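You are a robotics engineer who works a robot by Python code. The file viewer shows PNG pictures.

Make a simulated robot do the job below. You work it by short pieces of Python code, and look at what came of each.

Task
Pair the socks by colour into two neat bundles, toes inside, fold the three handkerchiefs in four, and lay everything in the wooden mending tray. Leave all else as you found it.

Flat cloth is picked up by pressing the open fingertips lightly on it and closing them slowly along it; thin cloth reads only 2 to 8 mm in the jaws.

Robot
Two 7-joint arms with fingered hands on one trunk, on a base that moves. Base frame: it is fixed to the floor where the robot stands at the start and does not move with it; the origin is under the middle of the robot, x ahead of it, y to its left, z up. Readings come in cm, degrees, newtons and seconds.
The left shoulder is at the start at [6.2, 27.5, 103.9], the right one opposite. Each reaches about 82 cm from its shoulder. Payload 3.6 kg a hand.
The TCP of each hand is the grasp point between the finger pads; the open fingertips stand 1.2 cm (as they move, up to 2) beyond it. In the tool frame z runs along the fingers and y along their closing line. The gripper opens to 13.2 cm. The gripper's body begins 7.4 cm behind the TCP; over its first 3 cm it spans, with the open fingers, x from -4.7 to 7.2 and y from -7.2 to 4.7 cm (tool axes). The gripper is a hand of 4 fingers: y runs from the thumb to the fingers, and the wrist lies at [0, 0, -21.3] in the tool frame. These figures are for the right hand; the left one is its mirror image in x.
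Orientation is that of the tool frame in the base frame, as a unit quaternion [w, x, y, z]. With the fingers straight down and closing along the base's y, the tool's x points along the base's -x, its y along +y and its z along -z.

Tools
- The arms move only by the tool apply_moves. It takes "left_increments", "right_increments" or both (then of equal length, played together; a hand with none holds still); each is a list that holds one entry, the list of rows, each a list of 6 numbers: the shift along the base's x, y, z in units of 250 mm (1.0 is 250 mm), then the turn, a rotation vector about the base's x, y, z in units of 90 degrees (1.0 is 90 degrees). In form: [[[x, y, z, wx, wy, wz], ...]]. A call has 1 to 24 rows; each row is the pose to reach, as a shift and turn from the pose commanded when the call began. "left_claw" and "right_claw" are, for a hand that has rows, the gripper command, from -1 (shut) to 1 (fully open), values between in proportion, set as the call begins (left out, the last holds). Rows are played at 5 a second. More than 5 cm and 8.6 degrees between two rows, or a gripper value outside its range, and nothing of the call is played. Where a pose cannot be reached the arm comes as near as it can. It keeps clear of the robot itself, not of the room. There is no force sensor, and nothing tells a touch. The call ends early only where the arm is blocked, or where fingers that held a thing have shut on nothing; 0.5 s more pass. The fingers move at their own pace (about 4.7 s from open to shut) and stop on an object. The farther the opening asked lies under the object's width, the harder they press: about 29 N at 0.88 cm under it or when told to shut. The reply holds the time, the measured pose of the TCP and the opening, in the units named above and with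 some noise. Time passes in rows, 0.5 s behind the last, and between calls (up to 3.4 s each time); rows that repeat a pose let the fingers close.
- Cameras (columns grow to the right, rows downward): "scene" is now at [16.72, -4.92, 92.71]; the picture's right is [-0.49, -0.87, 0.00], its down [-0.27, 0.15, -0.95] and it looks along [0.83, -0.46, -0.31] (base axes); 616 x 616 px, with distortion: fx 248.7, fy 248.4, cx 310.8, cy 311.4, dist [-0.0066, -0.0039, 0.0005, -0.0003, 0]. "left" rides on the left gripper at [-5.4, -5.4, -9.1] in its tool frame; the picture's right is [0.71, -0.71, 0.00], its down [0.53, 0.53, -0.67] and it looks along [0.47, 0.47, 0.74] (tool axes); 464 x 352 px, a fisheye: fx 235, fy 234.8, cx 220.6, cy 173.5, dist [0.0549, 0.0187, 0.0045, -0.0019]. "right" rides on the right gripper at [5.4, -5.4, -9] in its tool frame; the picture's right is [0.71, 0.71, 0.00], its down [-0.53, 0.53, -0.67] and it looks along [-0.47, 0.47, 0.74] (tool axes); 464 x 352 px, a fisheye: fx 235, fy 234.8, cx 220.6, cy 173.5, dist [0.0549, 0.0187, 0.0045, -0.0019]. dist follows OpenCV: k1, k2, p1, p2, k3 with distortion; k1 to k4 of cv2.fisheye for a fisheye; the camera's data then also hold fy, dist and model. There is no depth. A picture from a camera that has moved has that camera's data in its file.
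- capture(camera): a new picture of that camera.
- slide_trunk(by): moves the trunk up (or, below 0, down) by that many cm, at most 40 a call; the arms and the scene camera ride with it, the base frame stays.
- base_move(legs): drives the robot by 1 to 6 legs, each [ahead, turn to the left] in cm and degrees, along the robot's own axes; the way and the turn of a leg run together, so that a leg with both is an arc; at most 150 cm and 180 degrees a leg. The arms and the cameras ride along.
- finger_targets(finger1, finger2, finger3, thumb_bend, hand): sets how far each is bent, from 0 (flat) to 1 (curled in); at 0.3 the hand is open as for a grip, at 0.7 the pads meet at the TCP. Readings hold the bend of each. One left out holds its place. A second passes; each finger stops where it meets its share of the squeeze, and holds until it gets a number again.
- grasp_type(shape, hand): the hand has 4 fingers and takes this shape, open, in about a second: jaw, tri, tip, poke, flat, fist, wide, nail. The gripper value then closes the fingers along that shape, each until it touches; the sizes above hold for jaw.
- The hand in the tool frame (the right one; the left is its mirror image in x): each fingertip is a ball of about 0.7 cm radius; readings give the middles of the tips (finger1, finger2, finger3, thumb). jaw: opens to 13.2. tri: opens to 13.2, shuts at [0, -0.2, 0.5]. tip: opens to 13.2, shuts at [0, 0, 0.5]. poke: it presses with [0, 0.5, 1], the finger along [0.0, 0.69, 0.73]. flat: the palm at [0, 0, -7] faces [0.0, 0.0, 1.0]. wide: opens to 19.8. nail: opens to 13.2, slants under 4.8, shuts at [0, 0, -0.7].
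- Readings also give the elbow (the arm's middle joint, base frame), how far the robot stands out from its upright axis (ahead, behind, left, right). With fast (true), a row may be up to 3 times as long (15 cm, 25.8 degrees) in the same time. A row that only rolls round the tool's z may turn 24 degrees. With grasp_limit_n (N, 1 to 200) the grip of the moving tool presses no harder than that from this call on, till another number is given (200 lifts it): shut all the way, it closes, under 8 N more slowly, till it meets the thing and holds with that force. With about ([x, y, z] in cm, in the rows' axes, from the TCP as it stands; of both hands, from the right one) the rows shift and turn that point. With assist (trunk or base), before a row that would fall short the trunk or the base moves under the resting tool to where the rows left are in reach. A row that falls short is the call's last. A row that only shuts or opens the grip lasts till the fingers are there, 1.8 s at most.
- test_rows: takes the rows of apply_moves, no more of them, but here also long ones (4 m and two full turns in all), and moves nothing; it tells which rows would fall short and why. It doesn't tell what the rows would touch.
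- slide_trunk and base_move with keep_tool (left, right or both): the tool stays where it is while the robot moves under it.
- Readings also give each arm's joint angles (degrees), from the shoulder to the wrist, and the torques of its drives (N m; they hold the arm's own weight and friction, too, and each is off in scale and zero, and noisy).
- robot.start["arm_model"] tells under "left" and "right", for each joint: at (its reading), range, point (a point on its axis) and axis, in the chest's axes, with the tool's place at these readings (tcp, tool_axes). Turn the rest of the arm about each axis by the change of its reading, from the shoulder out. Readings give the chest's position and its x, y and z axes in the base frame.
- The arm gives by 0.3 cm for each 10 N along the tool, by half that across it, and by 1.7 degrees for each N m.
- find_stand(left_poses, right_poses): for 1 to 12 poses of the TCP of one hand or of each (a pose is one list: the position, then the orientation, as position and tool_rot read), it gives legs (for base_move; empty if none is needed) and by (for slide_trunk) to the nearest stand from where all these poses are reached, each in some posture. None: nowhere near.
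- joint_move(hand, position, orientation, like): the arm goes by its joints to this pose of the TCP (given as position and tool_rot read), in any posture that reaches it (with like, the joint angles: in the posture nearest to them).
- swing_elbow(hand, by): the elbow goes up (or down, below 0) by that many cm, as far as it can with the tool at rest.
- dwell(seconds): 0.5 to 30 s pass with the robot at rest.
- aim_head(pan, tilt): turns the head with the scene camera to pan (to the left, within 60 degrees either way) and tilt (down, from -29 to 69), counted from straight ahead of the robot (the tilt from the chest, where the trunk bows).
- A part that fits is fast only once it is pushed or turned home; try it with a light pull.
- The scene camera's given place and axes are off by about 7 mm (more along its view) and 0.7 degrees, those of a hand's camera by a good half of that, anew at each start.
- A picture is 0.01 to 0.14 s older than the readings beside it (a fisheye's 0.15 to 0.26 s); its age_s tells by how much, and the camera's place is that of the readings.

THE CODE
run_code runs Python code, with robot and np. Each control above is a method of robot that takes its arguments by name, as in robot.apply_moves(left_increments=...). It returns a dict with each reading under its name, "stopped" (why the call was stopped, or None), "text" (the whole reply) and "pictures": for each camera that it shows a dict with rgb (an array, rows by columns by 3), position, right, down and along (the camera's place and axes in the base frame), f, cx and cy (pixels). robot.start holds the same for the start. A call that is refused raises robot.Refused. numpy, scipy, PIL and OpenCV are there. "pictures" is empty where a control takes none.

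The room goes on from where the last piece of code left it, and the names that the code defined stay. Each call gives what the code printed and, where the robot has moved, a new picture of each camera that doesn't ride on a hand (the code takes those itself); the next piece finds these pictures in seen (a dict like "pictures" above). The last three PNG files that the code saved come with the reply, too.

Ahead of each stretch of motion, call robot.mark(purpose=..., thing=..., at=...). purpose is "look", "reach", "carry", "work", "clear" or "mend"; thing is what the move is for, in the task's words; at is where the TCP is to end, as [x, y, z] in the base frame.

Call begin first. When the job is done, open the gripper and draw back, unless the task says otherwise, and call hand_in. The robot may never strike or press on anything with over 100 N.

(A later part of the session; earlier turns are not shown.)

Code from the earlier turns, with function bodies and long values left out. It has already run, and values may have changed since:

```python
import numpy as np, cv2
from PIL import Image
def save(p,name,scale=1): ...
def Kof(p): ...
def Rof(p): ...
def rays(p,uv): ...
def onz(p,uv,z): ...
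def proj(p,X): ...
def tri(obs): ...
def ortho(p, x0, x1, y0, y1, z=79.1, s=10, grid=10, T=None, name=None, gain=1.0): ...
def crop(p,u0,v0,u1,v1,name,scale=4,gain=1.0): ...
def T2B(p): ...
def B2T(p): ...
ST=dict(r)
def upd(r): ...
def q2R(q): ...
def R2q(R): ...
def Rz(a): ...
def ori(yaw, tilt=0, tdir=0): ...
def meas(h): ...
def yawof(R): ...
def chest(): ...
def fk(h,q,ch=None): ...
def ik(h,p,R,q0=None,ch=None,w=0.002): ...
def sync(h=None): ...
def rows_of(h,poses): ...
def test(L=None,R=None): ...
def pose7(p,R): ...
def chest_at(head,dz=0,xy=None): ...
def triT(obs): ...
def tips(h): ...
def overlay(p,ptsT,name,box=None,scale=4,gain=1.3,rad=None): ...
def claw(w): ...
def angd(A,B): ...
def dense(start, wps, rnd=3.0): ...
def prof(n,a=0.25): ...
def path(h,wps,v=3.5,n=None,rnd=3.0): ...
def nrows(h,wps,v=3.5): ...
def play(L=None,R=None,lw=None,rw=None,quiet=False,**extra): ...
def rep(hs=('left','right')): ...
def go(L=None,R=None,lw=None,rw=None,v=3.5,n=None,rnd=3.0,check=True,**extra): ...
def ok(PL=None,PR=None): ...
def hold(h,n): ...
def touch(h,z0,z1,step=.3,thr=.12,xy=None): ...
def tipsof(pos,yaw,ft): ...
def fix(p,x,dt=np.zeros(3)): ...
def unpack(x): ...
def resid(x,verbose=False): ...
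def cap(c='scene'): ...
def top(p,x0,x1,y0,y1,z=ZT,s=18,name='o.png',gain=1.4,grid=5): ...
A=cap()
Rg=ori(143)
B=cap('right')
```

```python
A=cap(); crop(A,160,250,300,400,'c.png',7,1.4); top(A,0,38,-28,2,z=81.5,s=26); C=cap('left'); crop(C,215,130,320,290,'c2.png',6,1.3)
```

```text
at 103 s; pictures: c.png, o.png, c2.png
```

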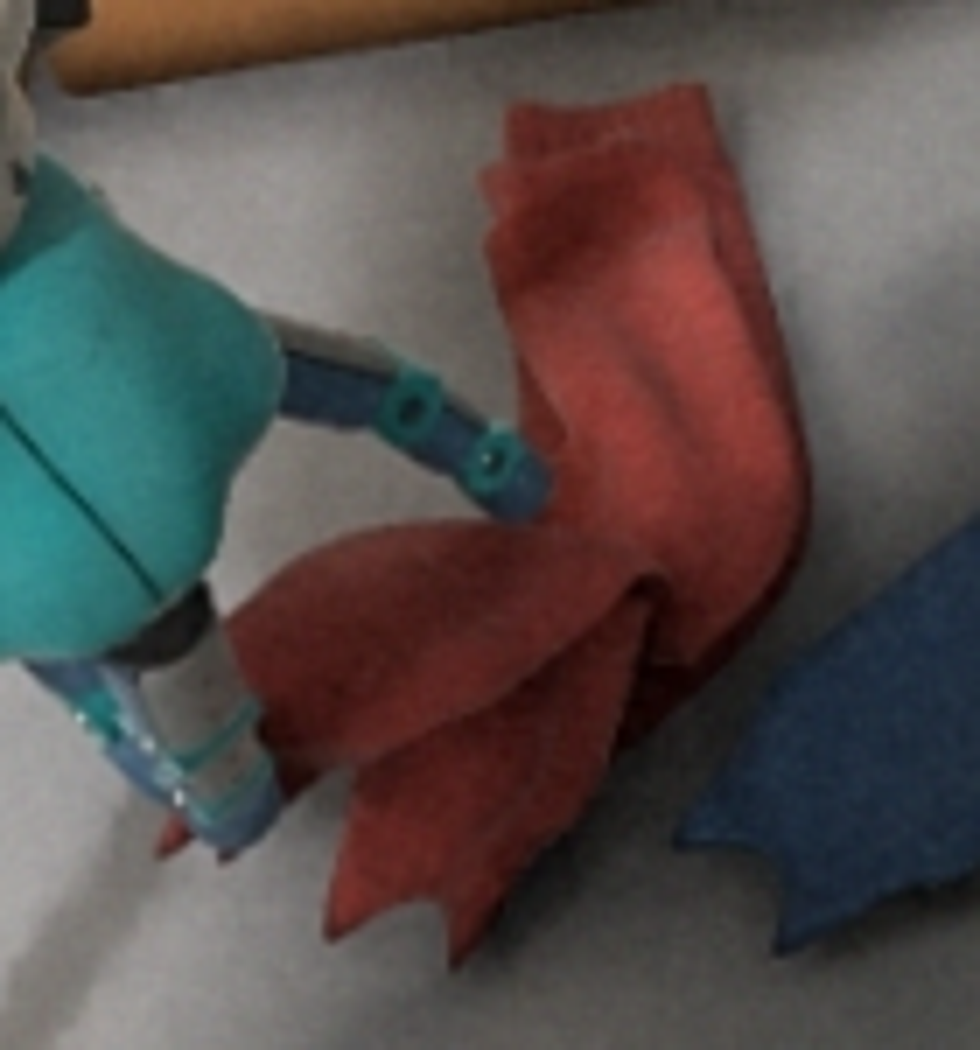

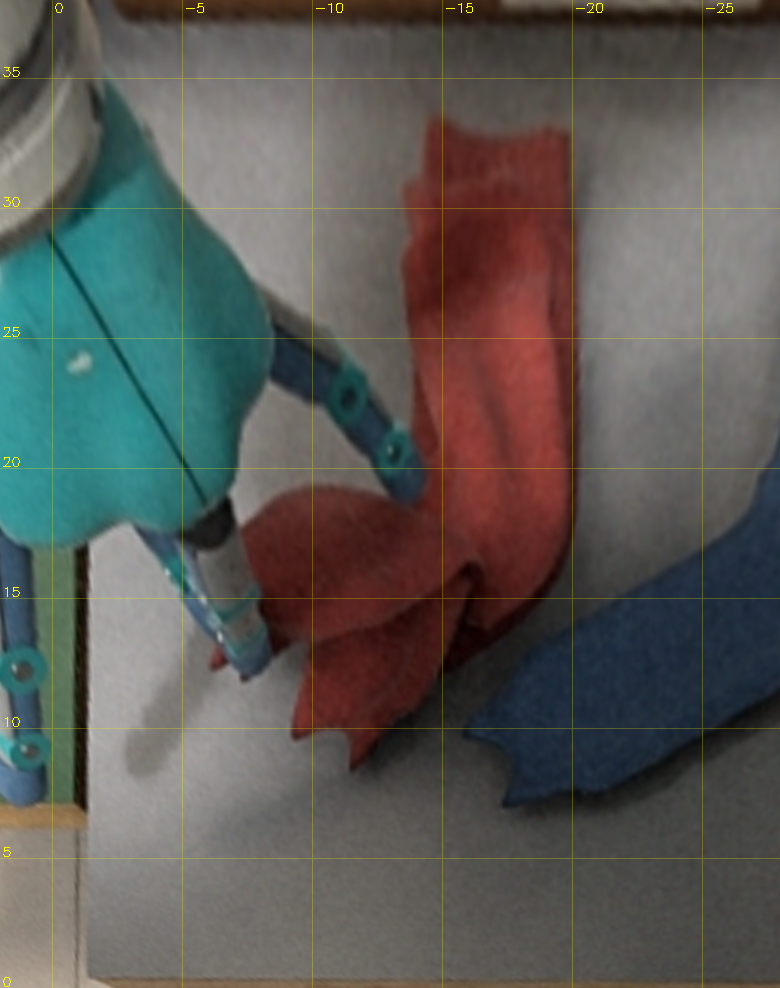

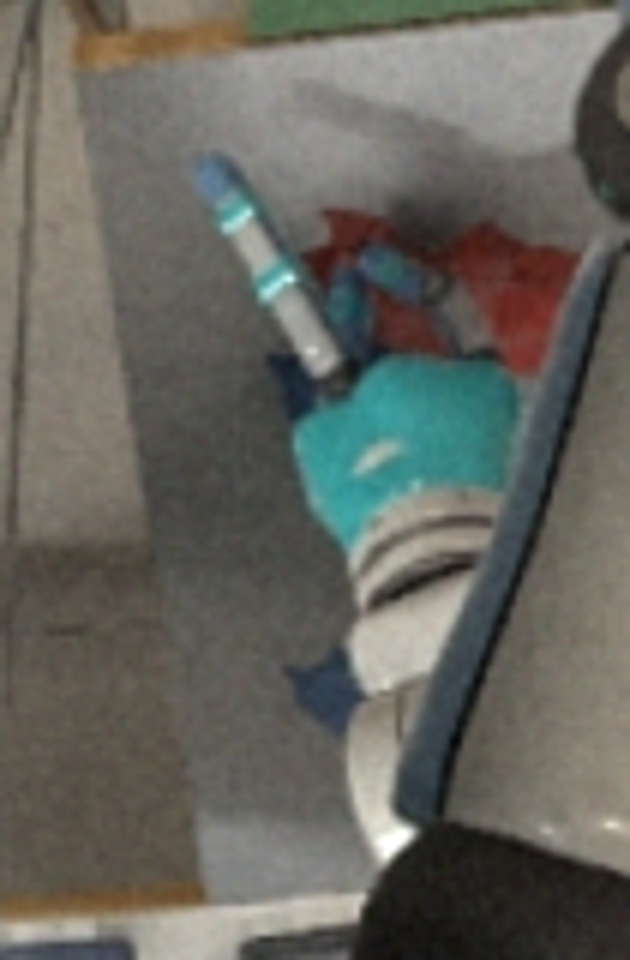

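```python
r=go(R=[((8.8,-6.3,84.5),ori(132)),((7.2,-4.9,82.6),ori(132))],v=1.6)
B=cap('right'); overlay(B,[],'r0.png',None,2)
r=go(R=[((7.2,-4.9,82.8),ori(132))],rw=5,n=8)
r=go(R=[((7.5,-5.2,87),ori(125)),((9,-6.5,90),ori(95))],v=3)
A=cap(); B=cap('right'); overlay(B,[],'r.png',None,2); top(B,0,30,-28,2,z=81,s=26);
```

```text
t=104.9 right p=[ 7.21 -4.85 82.57] err=[ 0.01  0.05 -0.03] aerr=0.2 yaw=132 w=0.0 bend=[0.27, 0.66, 0.16, 0.7] tips=[0.05, 0.59, 0.96],[-0.01, -0.54, 0.67]
     q=[65.4, 16.3, -91.5, 90.2, -115.3, 72.0, 79.3] tq=[9.47, 1.83, 4.54, 2.0, -0.04, -0.14, -0.03]
t=107.9 right p=[ 7.23 -4.88 82.69] err=[ 0.03  0.02 -0.11] aerr=0.2 yaw=132 w=5.08 bend=[0.09, 0.55, 0.06, 0.54] tips=[0.04, 3.21, 0.5],[-0.04, -3.2, 0.53]
     q=[65.5, 16.4, -91.4, 90.4, -115.2, 72.1, 79.4] tq=[9.77, 1.63, 4.9, 1.65, 0.03, -0.01, 0.02]
t=110.2 right p=[ 9.01 -6.5  89.93] err=[ 0.01  0.   -0.07] aerr=0.2 yaw=95 w=5.08 bend=[0.09, 0.55, 0.06, 0.54] tips=[0.04, 3.21, 0.5],[-0.04, -3.2, 0.53]
     q=[66.5, 23.9, -81.7, 102.0, -112.9, 82.6, 116.1] tq=[10.3, 2.41, 5.18, 1.59, 0.06, 0.0, -0.04]
at 110 s; pictures: scene, r0.png, r.png, o.png
```

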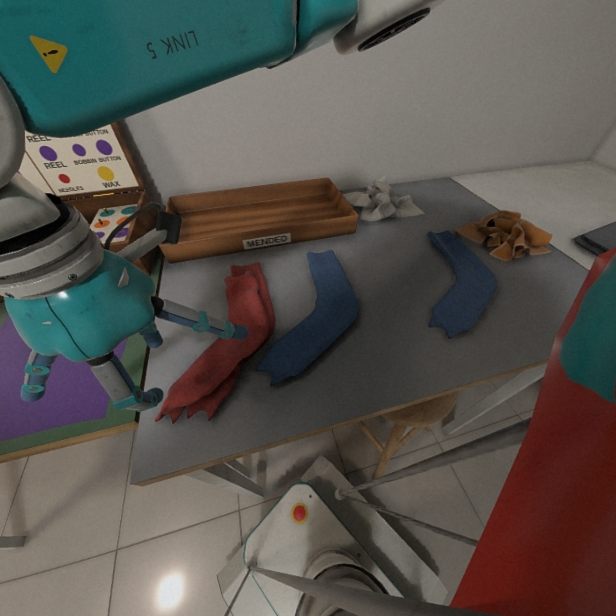

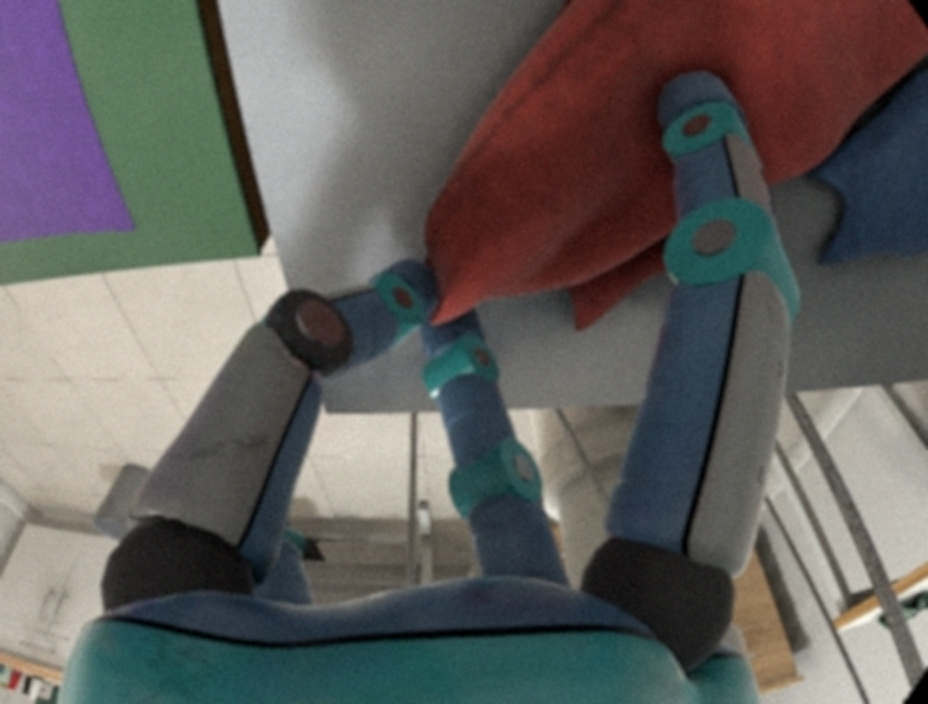

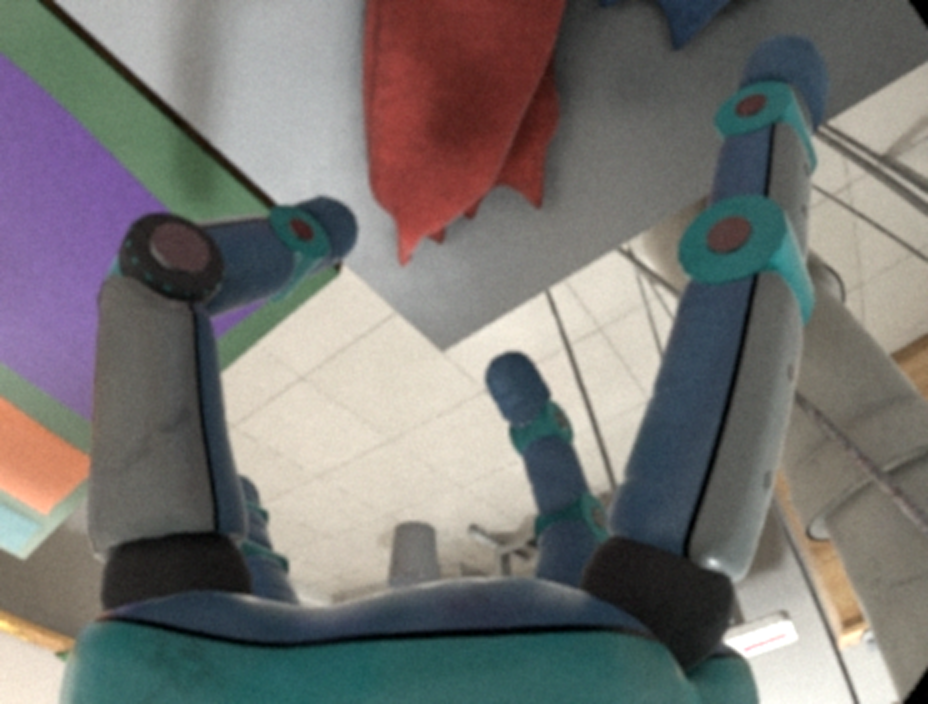

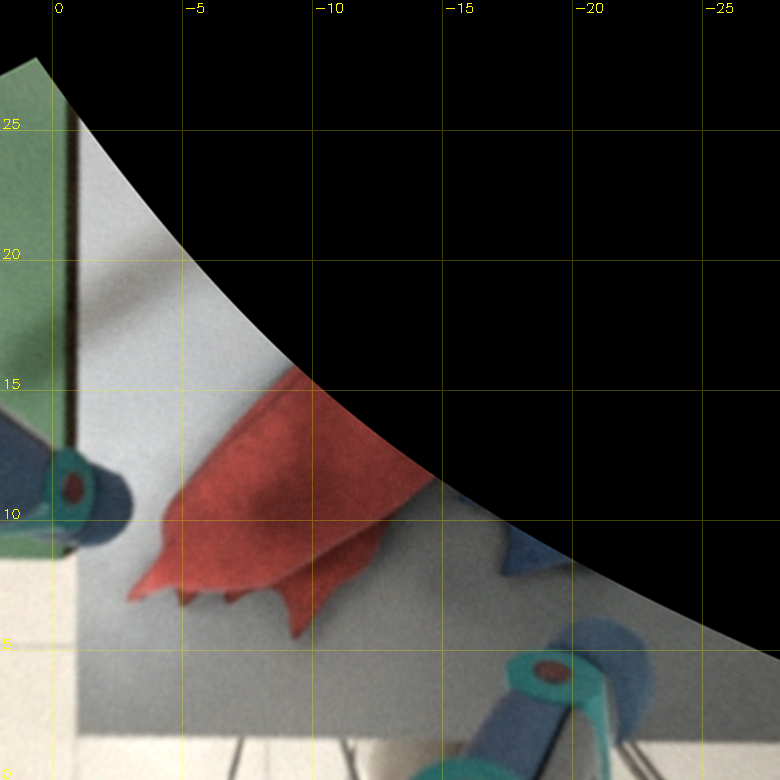

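```python
robot.mark(purpose='work',thing='red socks (fold the toes in)',at=list(T2B([19.5,-15.3,86])))
Rg=ori(158,3,-22)
r=go(R=[((8.9,-7.6,87),Rg),((8.9,-7.6,81.2),Rg)],rw=9.5,n=13)
B=cap('right'); overlay(B,[],'r0.png',None,2)
r=play(R=[(np.array((8.9,-7.6,81.1)),Rg)]*17,rw=0)
B=cap('right'); overlay(B,[],'r1.png',None,2)
r=go(R=[((10.5,-9,87),ori(155,8,155))],v=2)
B=cap('right'); overlay(B,[],'r.png',None,2)
```

```text
t=113.2 right p=[ 8.91 -7.6  81.36] err=[0.01 0.   0.16] aerr=0.4 yaw=158 w=9.44 bend=[0.09, 0.41, 0.06, 0.41] tips=[0.0, 5.45, 0.51],[0.02, -5.38, 0.49]
     q=[66.3, 19.3, -95.9, 93.0, -117.2, 70.5, 55.3] tq=[8.04, 0.96, 3.15, 1.05, 0.14, -0.43, 0.04]
!! stopped in row 9 (right hand): the held thing left the tool; the commanded pose is now the measured one t
t=115.2 right p=[ 8.86 -7.58 81.02] err=[0. 0. 0.] aerr=0.0 yaw=158 w=2.44 bend=[0.17, 0.78, 0.16, 0.63] tips=[0.03, 0.03, -0.86],[0.12, -1.31, -0.11]
     q=[65.9, 19.2, -96.2, 92.7, -117.8, 70.0, 55.6] tq=[10.16, 2.28, 4.92, 1.31, 0.08, 0.02, -0.02]
t=117.6 right p=[10.51 -9.01 87.02] err=[ 0.01 -0.01  0.02] aerr=0.3 yaw=155 w=1.08 bend=[0.27, 0.75, 0.27, 0.66] tips=[-0.02, 0.24, -0.08],[-0.01, -1.18, 0.47]
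     q=[66.9, 31.8, -88.4, 102.1, -106.9, 66.9, 49.9] tq=[10.52, 2.27, 5.12, 1.35, 0.13, -0.08, -0.07]
at 118 s; pictures: scene, r0.png, r1.png, r.png
```

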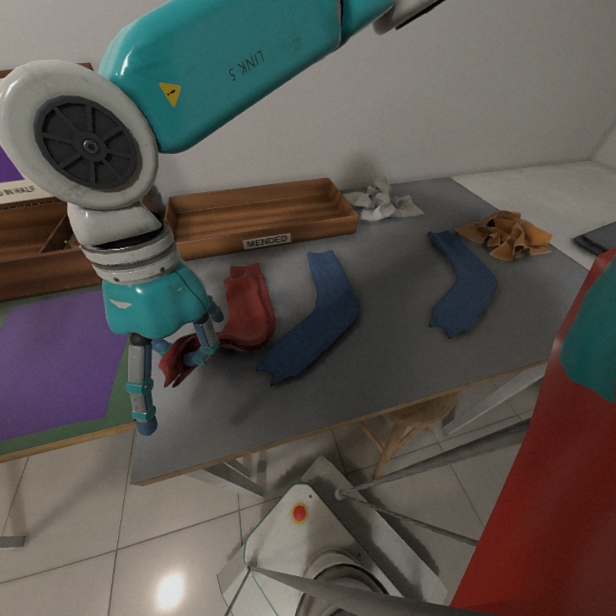

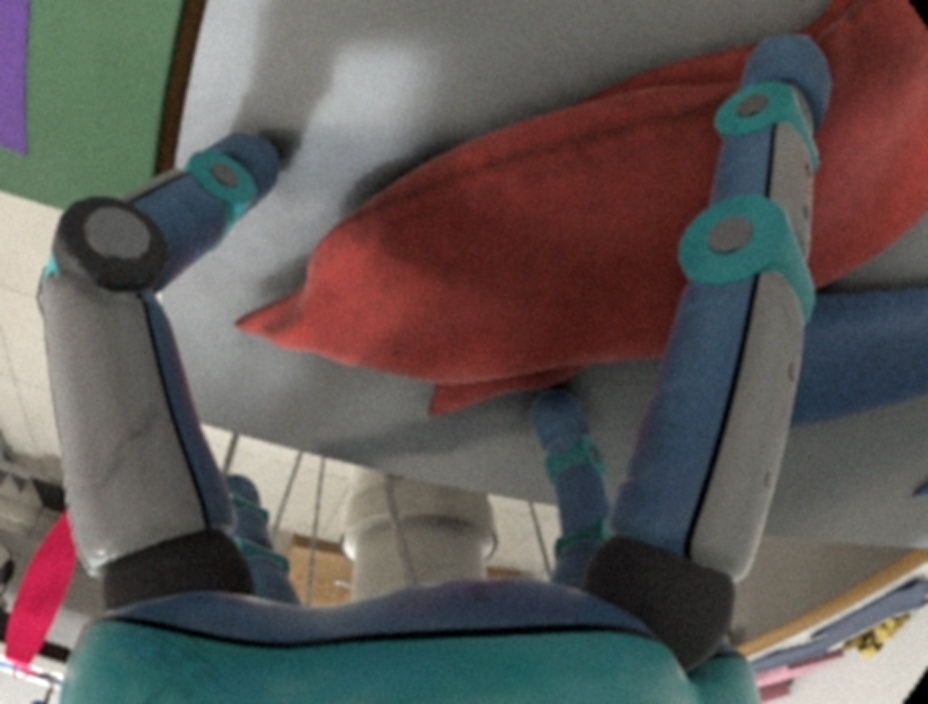

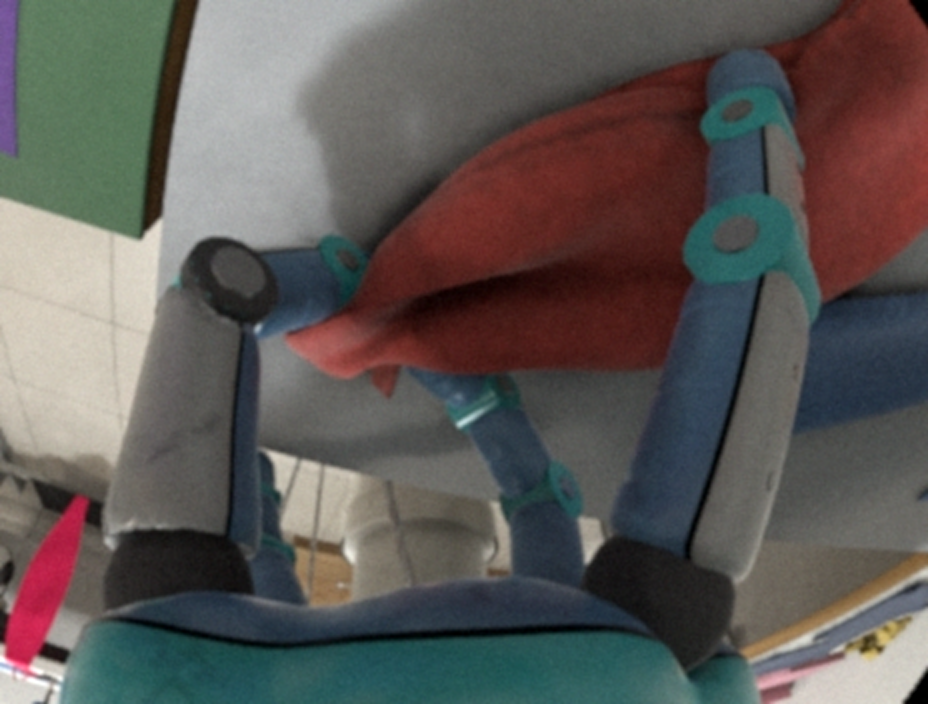

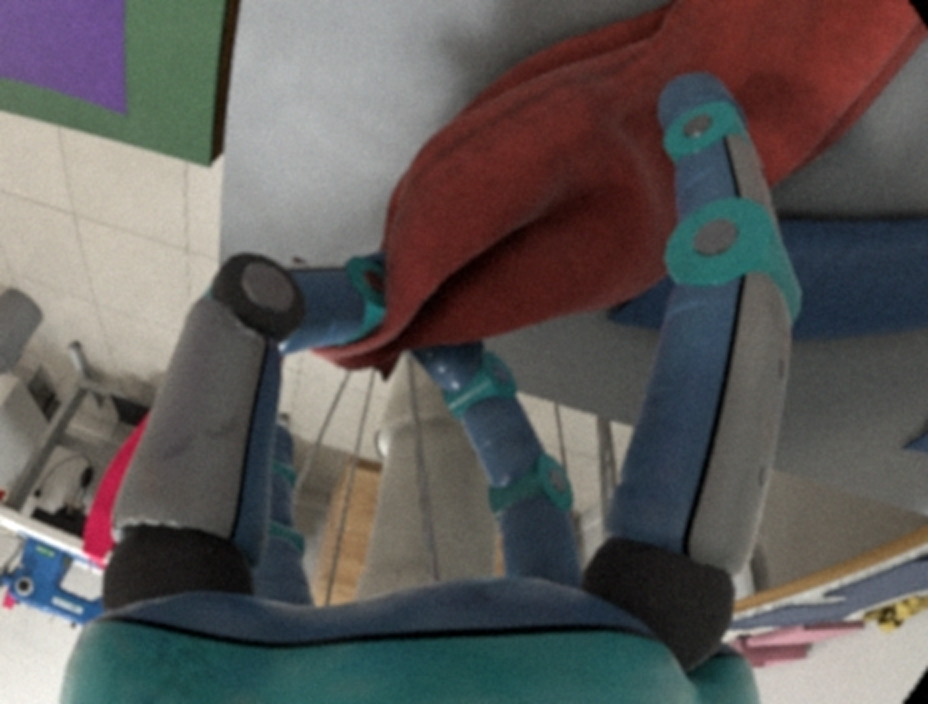

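```python
r=upd(robot.finger_targets(finger1=0.55,hand='right')); rep(['right']); print(ST['right_fingertips'],ST['right_shape'],r['stopped'])
A=cap(); B=cap('right'); overlay(B,[],'r.png',None,2); crop(A,110,270,290,450,'c.png',6,1.4)
```

```text
t=121.7 right p=[10.51 -8.99 86.99] err=[ 0.01  0.01 -0.01] aerr=0.3 yaw=155 w=2.52 bend=[0.5, 0.75, 0.27, 0.66] tips=[-0.02, 0.24, -0.08],[-0.01, -1.18, 0.47]
     q=[66.9, 31.7, -88.4, 102.0, -106.9, 67.0, 49.9] tq=[10.18, 2.59, 4.91, 1.28, 0.06, -0.13, 0.01]
[[3.79, -0.03, 0.84], [-0.02, 0.24, -0.08], [-7.56, 0.01, 0.44], [-0.01, -1.18, 0.47]] fingers None
at 122 s; pictures: scene, r.png, c.png
```

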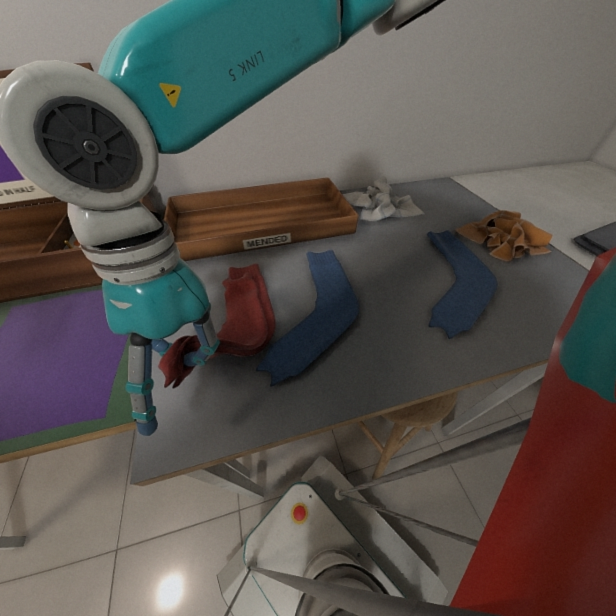

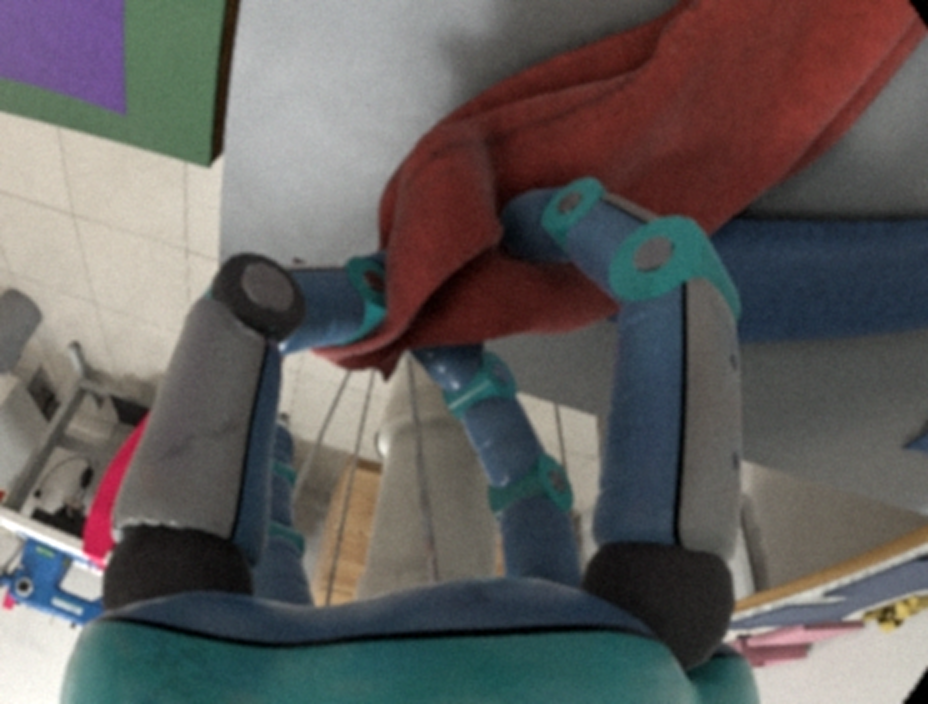

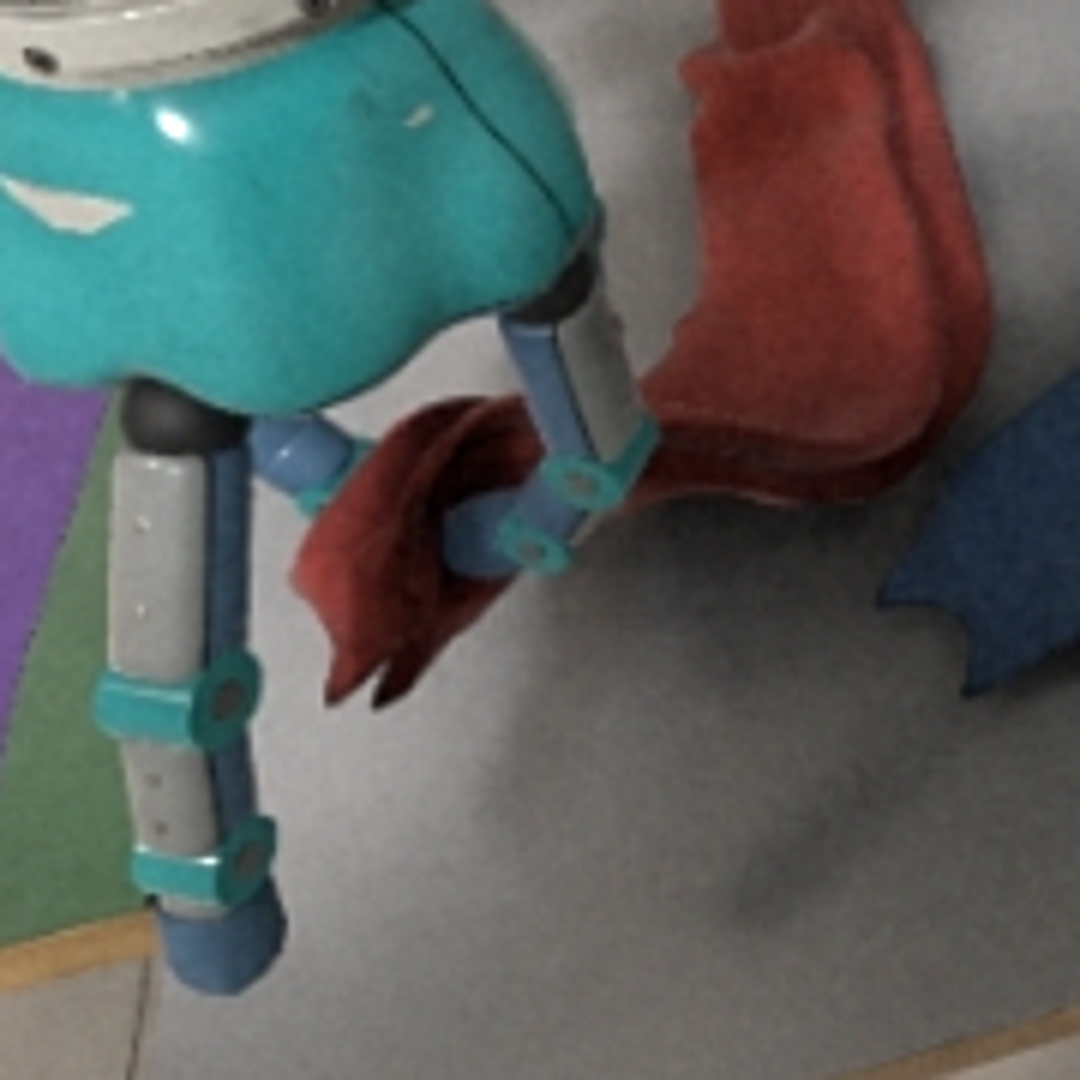

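```python
r=go(R=[((12.3,-10.7,88.3),ori(153,25,152)),((15.3,-12.9,88),ori(152,42,152)),((17.6,-14.4,85.9),ori(152,52,152))],v=3.0)
A=cap(); B=cap('right'); overlay(B,[],'r.png',None,2); crop(A,170,240,320,390,'c.png',7,1.4); C=cap('left'); crop(C,215,130,320,290,'c2.png',6,1.3)
```

```text
t=124.7 right p=[ 17.6  -14.48  85.82] err=[-0.   -0.08 -0.08] aerr=0.1 yaw=152 w=1.88 bend=[0.55, 0.75, 0.27, 0.66] tips=[-0.02, 0.24, -0.08],[-0.01, -1.18, 0.47]
     q=[45.9, 41.4, -67.7, 72.0, -58.9, 70.8, -14.2] tq=[9.86, 4.71, 4.71, 1.94, 0.35, 0.05, 0.0]
at 126 s; pictures: scene, r.png, c.png, c2.png
```

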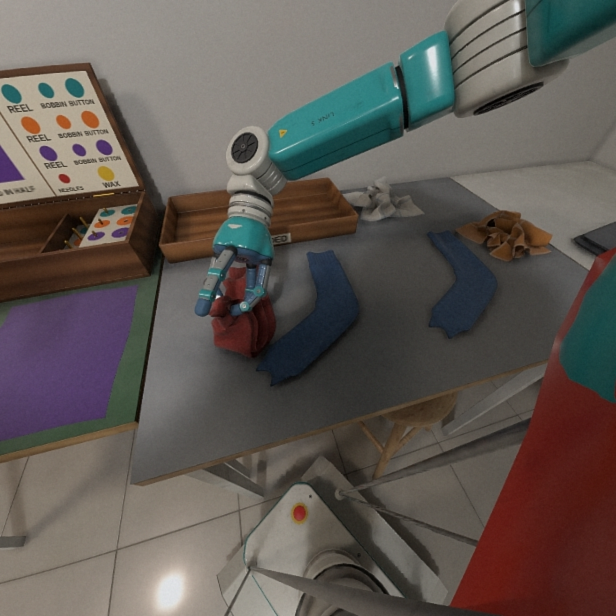

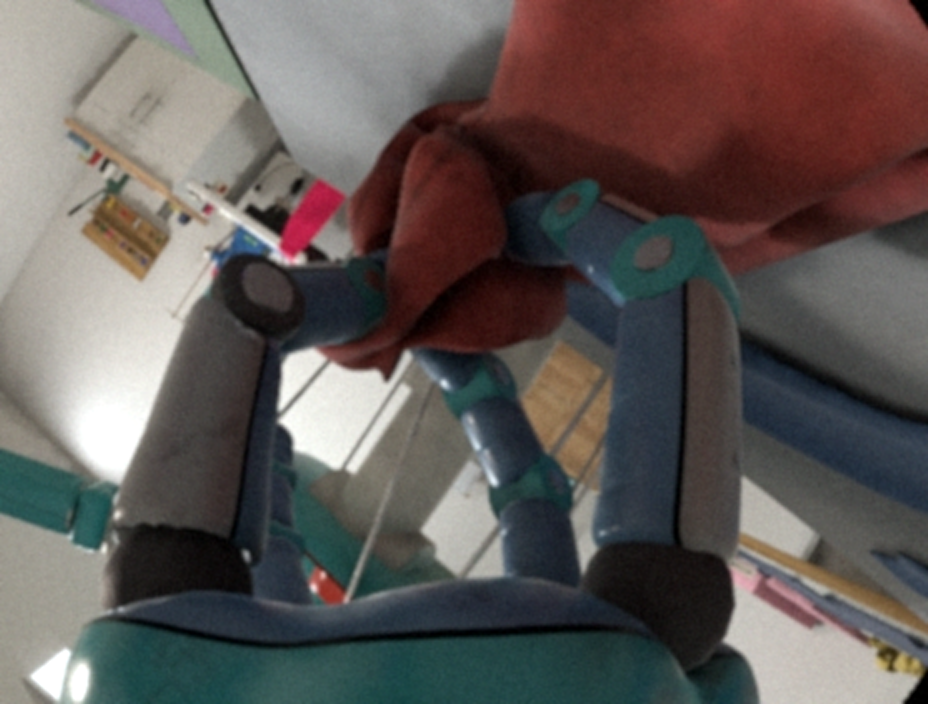

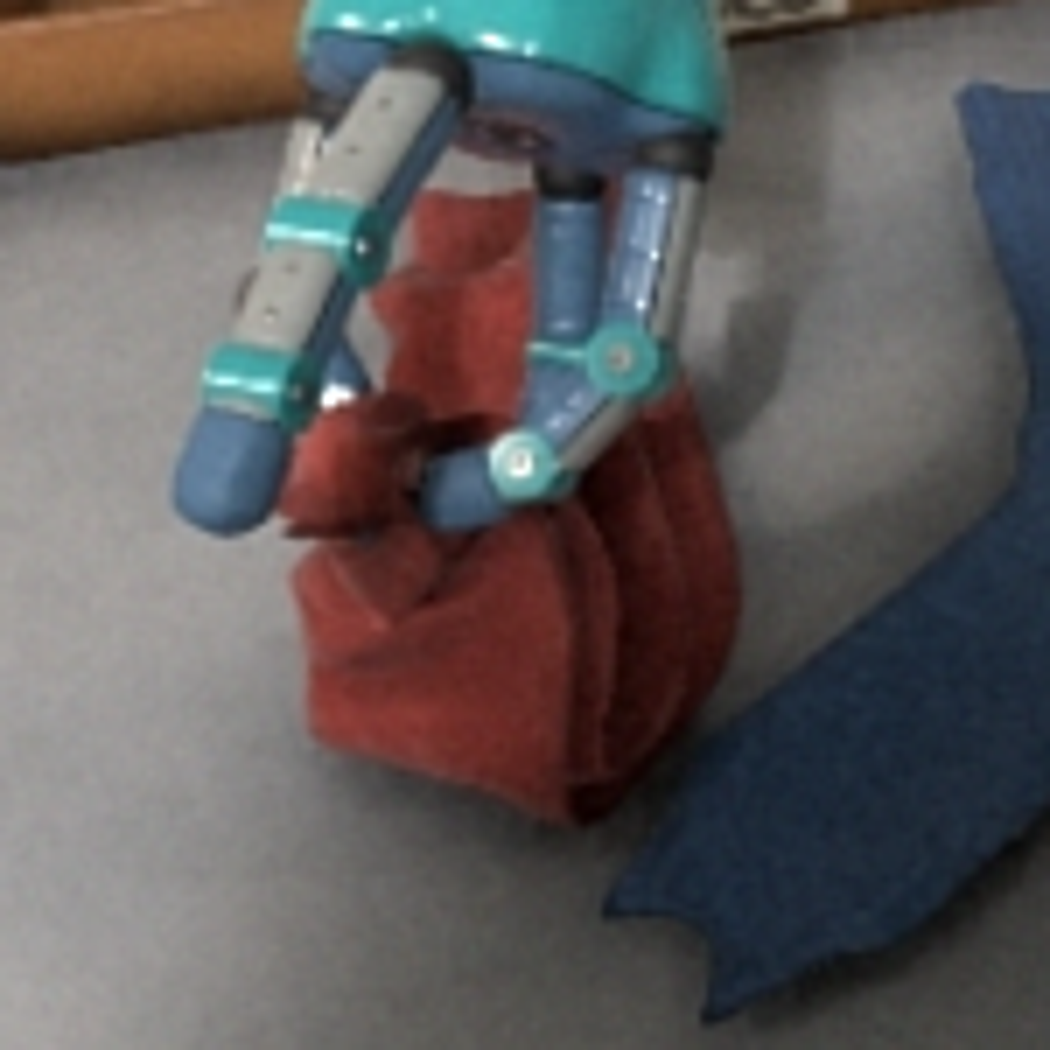

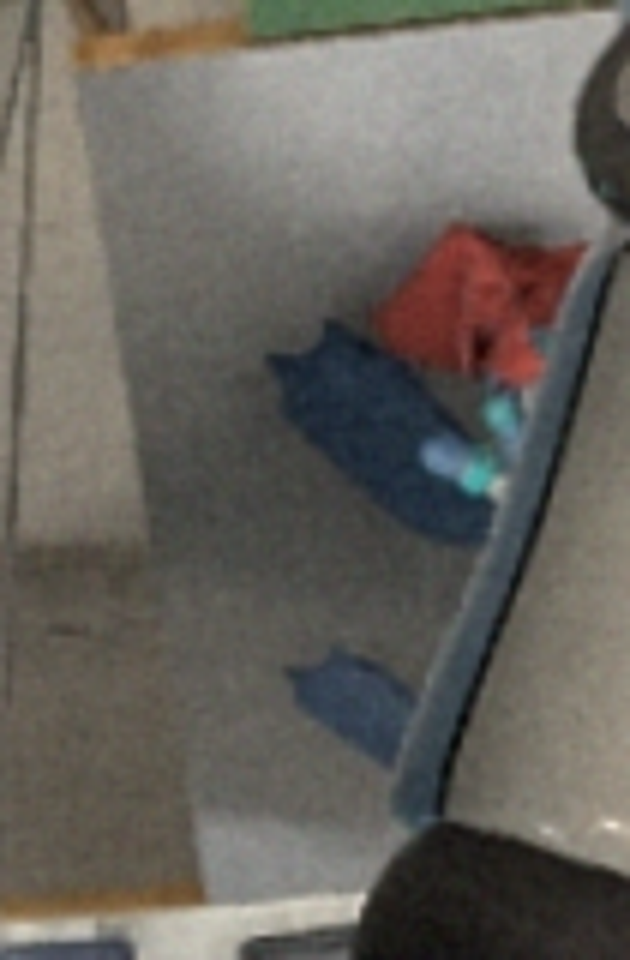

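```python
r=go(R=[((18.6,-15,85.7),ori(152,52,152))],v=1.2)
r=upd(robot.finger_targets(finger2=0.45,thumb_bend=0.45,hand='right')); rep(['right'])
A=cap(); B=cap('right'); overlay(B,[],'r.png',None,2); crop(A,170,240,320,390,'c.png',7,1.4); C=cap('left'); crop(C,215,130,320,290,'c2.png',6,1.3)
print(ST['right_fingertips'],tips('right'))
```

```text
t=127.7 right p=[ 18.61 -15.01  85.71] err=[ 0.01 -0.01  0.01] aerr=0.2 yaw=152 w=1.88 bend=[0.55, 0.75, 0.27, 0.66] tips=[-0.02, 0.24, -0.08],[-0.01, -1.18, 0.47]
     q=[46.0, 41.5, -67.3, 69.8, -58.4, 72.3, -16.0] tq=[10.46, 4.73, 4.45, 1.7, 0.36, 0.22, -0.03]
t=129.0 right p=[ 18.58 -14.99  85.72] err=[-0.02  0.01  0.02] aerr=0.2 yaw=152 w=4.24 bend=[0.55, 0.53, 0.27, 0.45] tips=[0.0, 3.48, 0.58],[-0.01, -4.81, 0.49]
     q=[46.0, 41.4, -67.4, 69.9, -58.5, 72.2, -15.9] tq=[9.79, 5.04, 4.34, 1.5, 0.36, 0.14, 0.0]
[[3.27, -0.02, 0.48], [0.0, 3.48, 0.58], [-7.56, 0.01, 0.44], [-0.01, -4.81, 0.49]] [[ 20.03 -15.74  82.84]
 [ 16.53 -17.84  85.36]
 [ 14.17 -12.66  91.42]
 [ 20.5  -10.56  85.44]]
at 129 s; pictures: scene, r.png, c.png, c2.png
```

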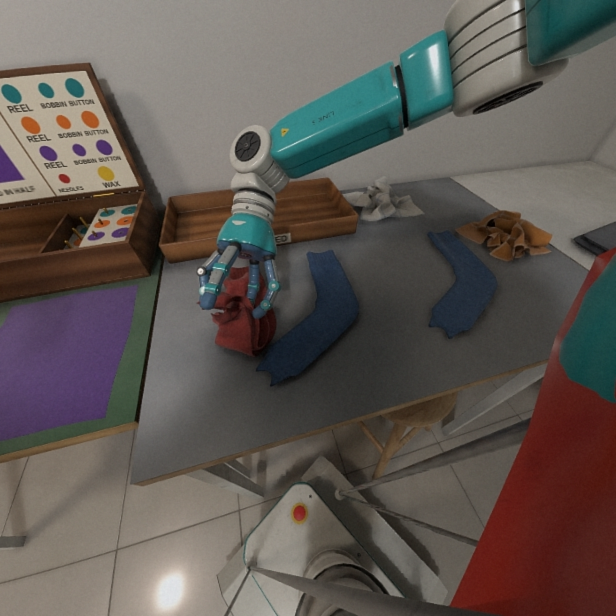

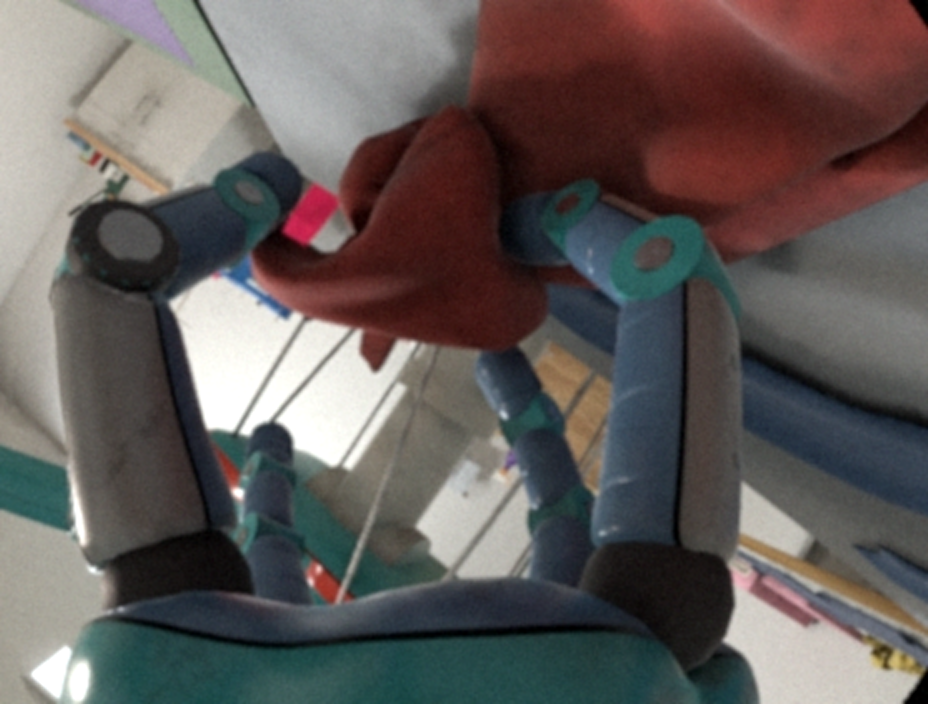

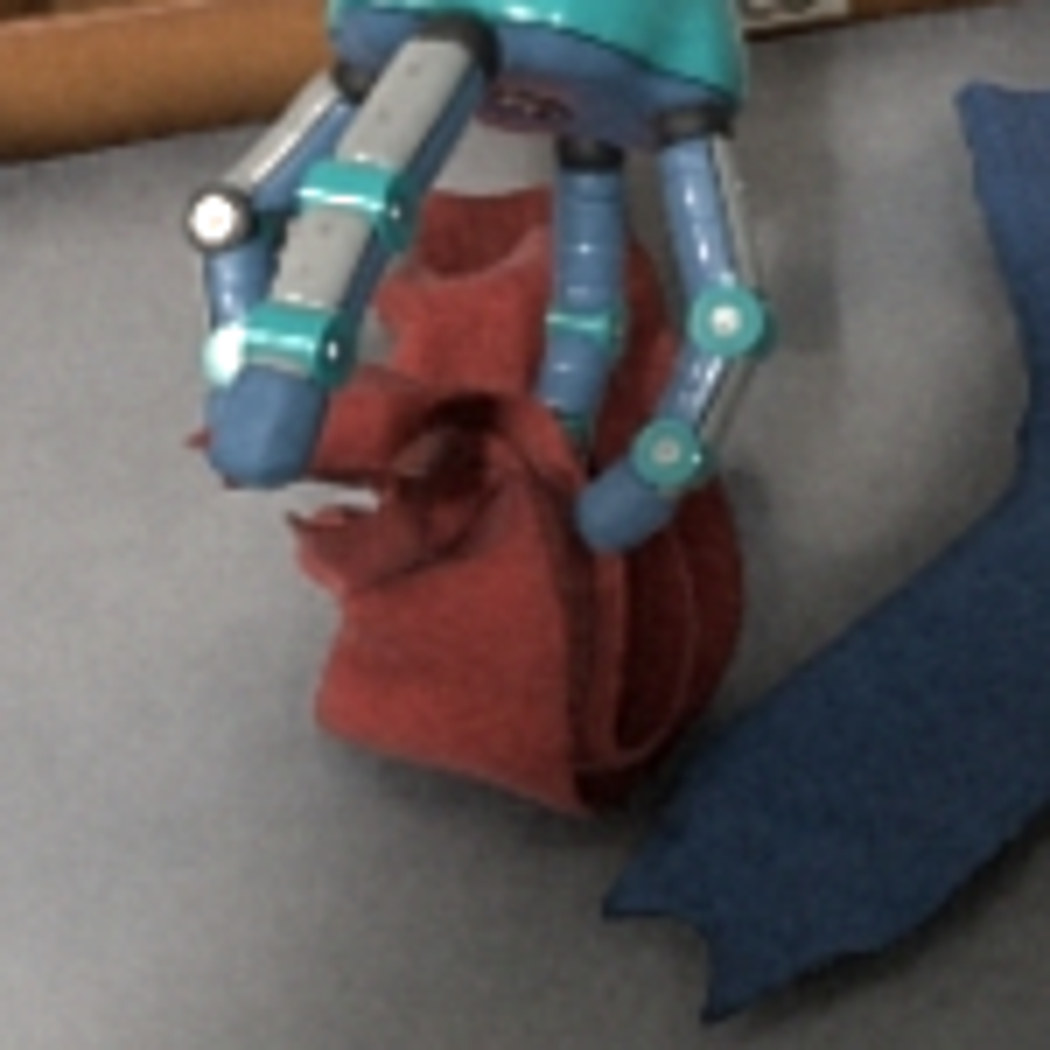

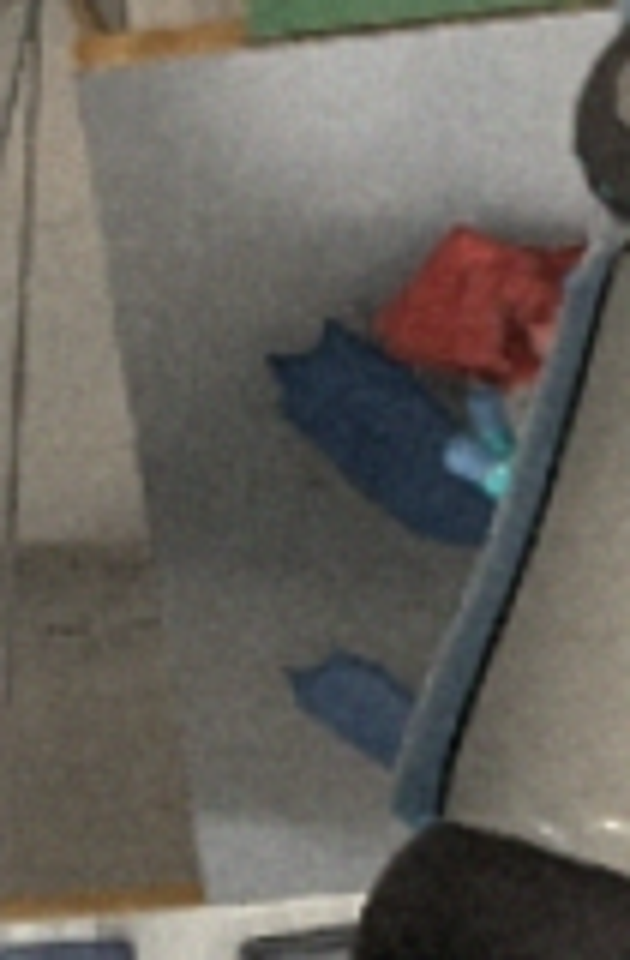

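```python
print(triT([(A,(211.3,313.5)),(B,(187,186))]),triT([(A,(196.7,303)),(B,(146,158))]),triT([(A,(202,309)),(B,(146,158))]))
def with_tip(h,i,pt,R):  # TCP pose that puts fingertip i at pt
    return (np.array(pt,float)-R@np.array(ST[h+'_fingertips'][i]),R)
W=[with_tip('right',2,(12.8,-9.8,88.5),ori(146,28,146)),with_tip('right',2,(14.3,-10.6,86.3),ori(145,16,145)),with_tip('right',2,(18.5,-13.3,86.2),ori(147,14,147)),with_tip('right',2,(22,-15.8,85.3),ori(150,8,150))]
for w in W: print(w[0])
```

```text
(array([ 15.11, -13.31,  88.08]), array([1.19, 1.19])) (array([ 17.31, -11.08,  88.08]), array([0.82, 0.82])) (array([ 16.62, -11.25,  87.86]), array([0.39, 0.39]))
[ 18.51 -13.64  85.34]
[ 20.36 -14.83  84.64]
[ 24.75 -17.34  84.8 ]
[ 28.54 -19.57  84.68]
at 129 s; pictures: none, as the robot has not moved
```

```python
W=[with_tip('right',2,(12.8,-10.6,89),ori(148,30,148)),with_tip('right',2,(14.3,-11.3,86.8),ori(147,17,147)),with_tip('right',2,(18.5,-13.6,86.4),ori(148,14,148)),with_tip('right',2,(22,-15.8,85.3),ori(152,8,152)),((29,-18.5,91),ori(170))]
r=go(R=W,v=2.4,rnd=1.5)
A=cap(); B=cap('right'); overlay(B,[],'r.png',None,2); crop(A,170,240,320,390,'c.png',7,1.4)
a=top(A,5,40,-25,-3,z=82,s=28,name=None); b=top(B,5,40,-25,-3,z=82,s=28,name=None); Image.fromarray(np.hstack([a,b])).save('o.png')
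```

```text
t=133.5 right p=[ 29.03 -18.5   90.94] err=[ 0.03  0.   -0.06] aerr=0.2 yaw=170 w=4.24 bend=[0.55, 0.45, 0.27, 0.45] tips=[0.0, 4.79, 0.52],[-0.01, -4.81, 0.49]
     q=[70.1, 51.6, -86.9, 94.2, -98.2, 68.2, 7.8] tq=[10.9, 4.9, 5.04, 0.38, 0.01, 0.03, -0.07]
at 134 s; pictures: scene, r.png, c.png, o.png
```

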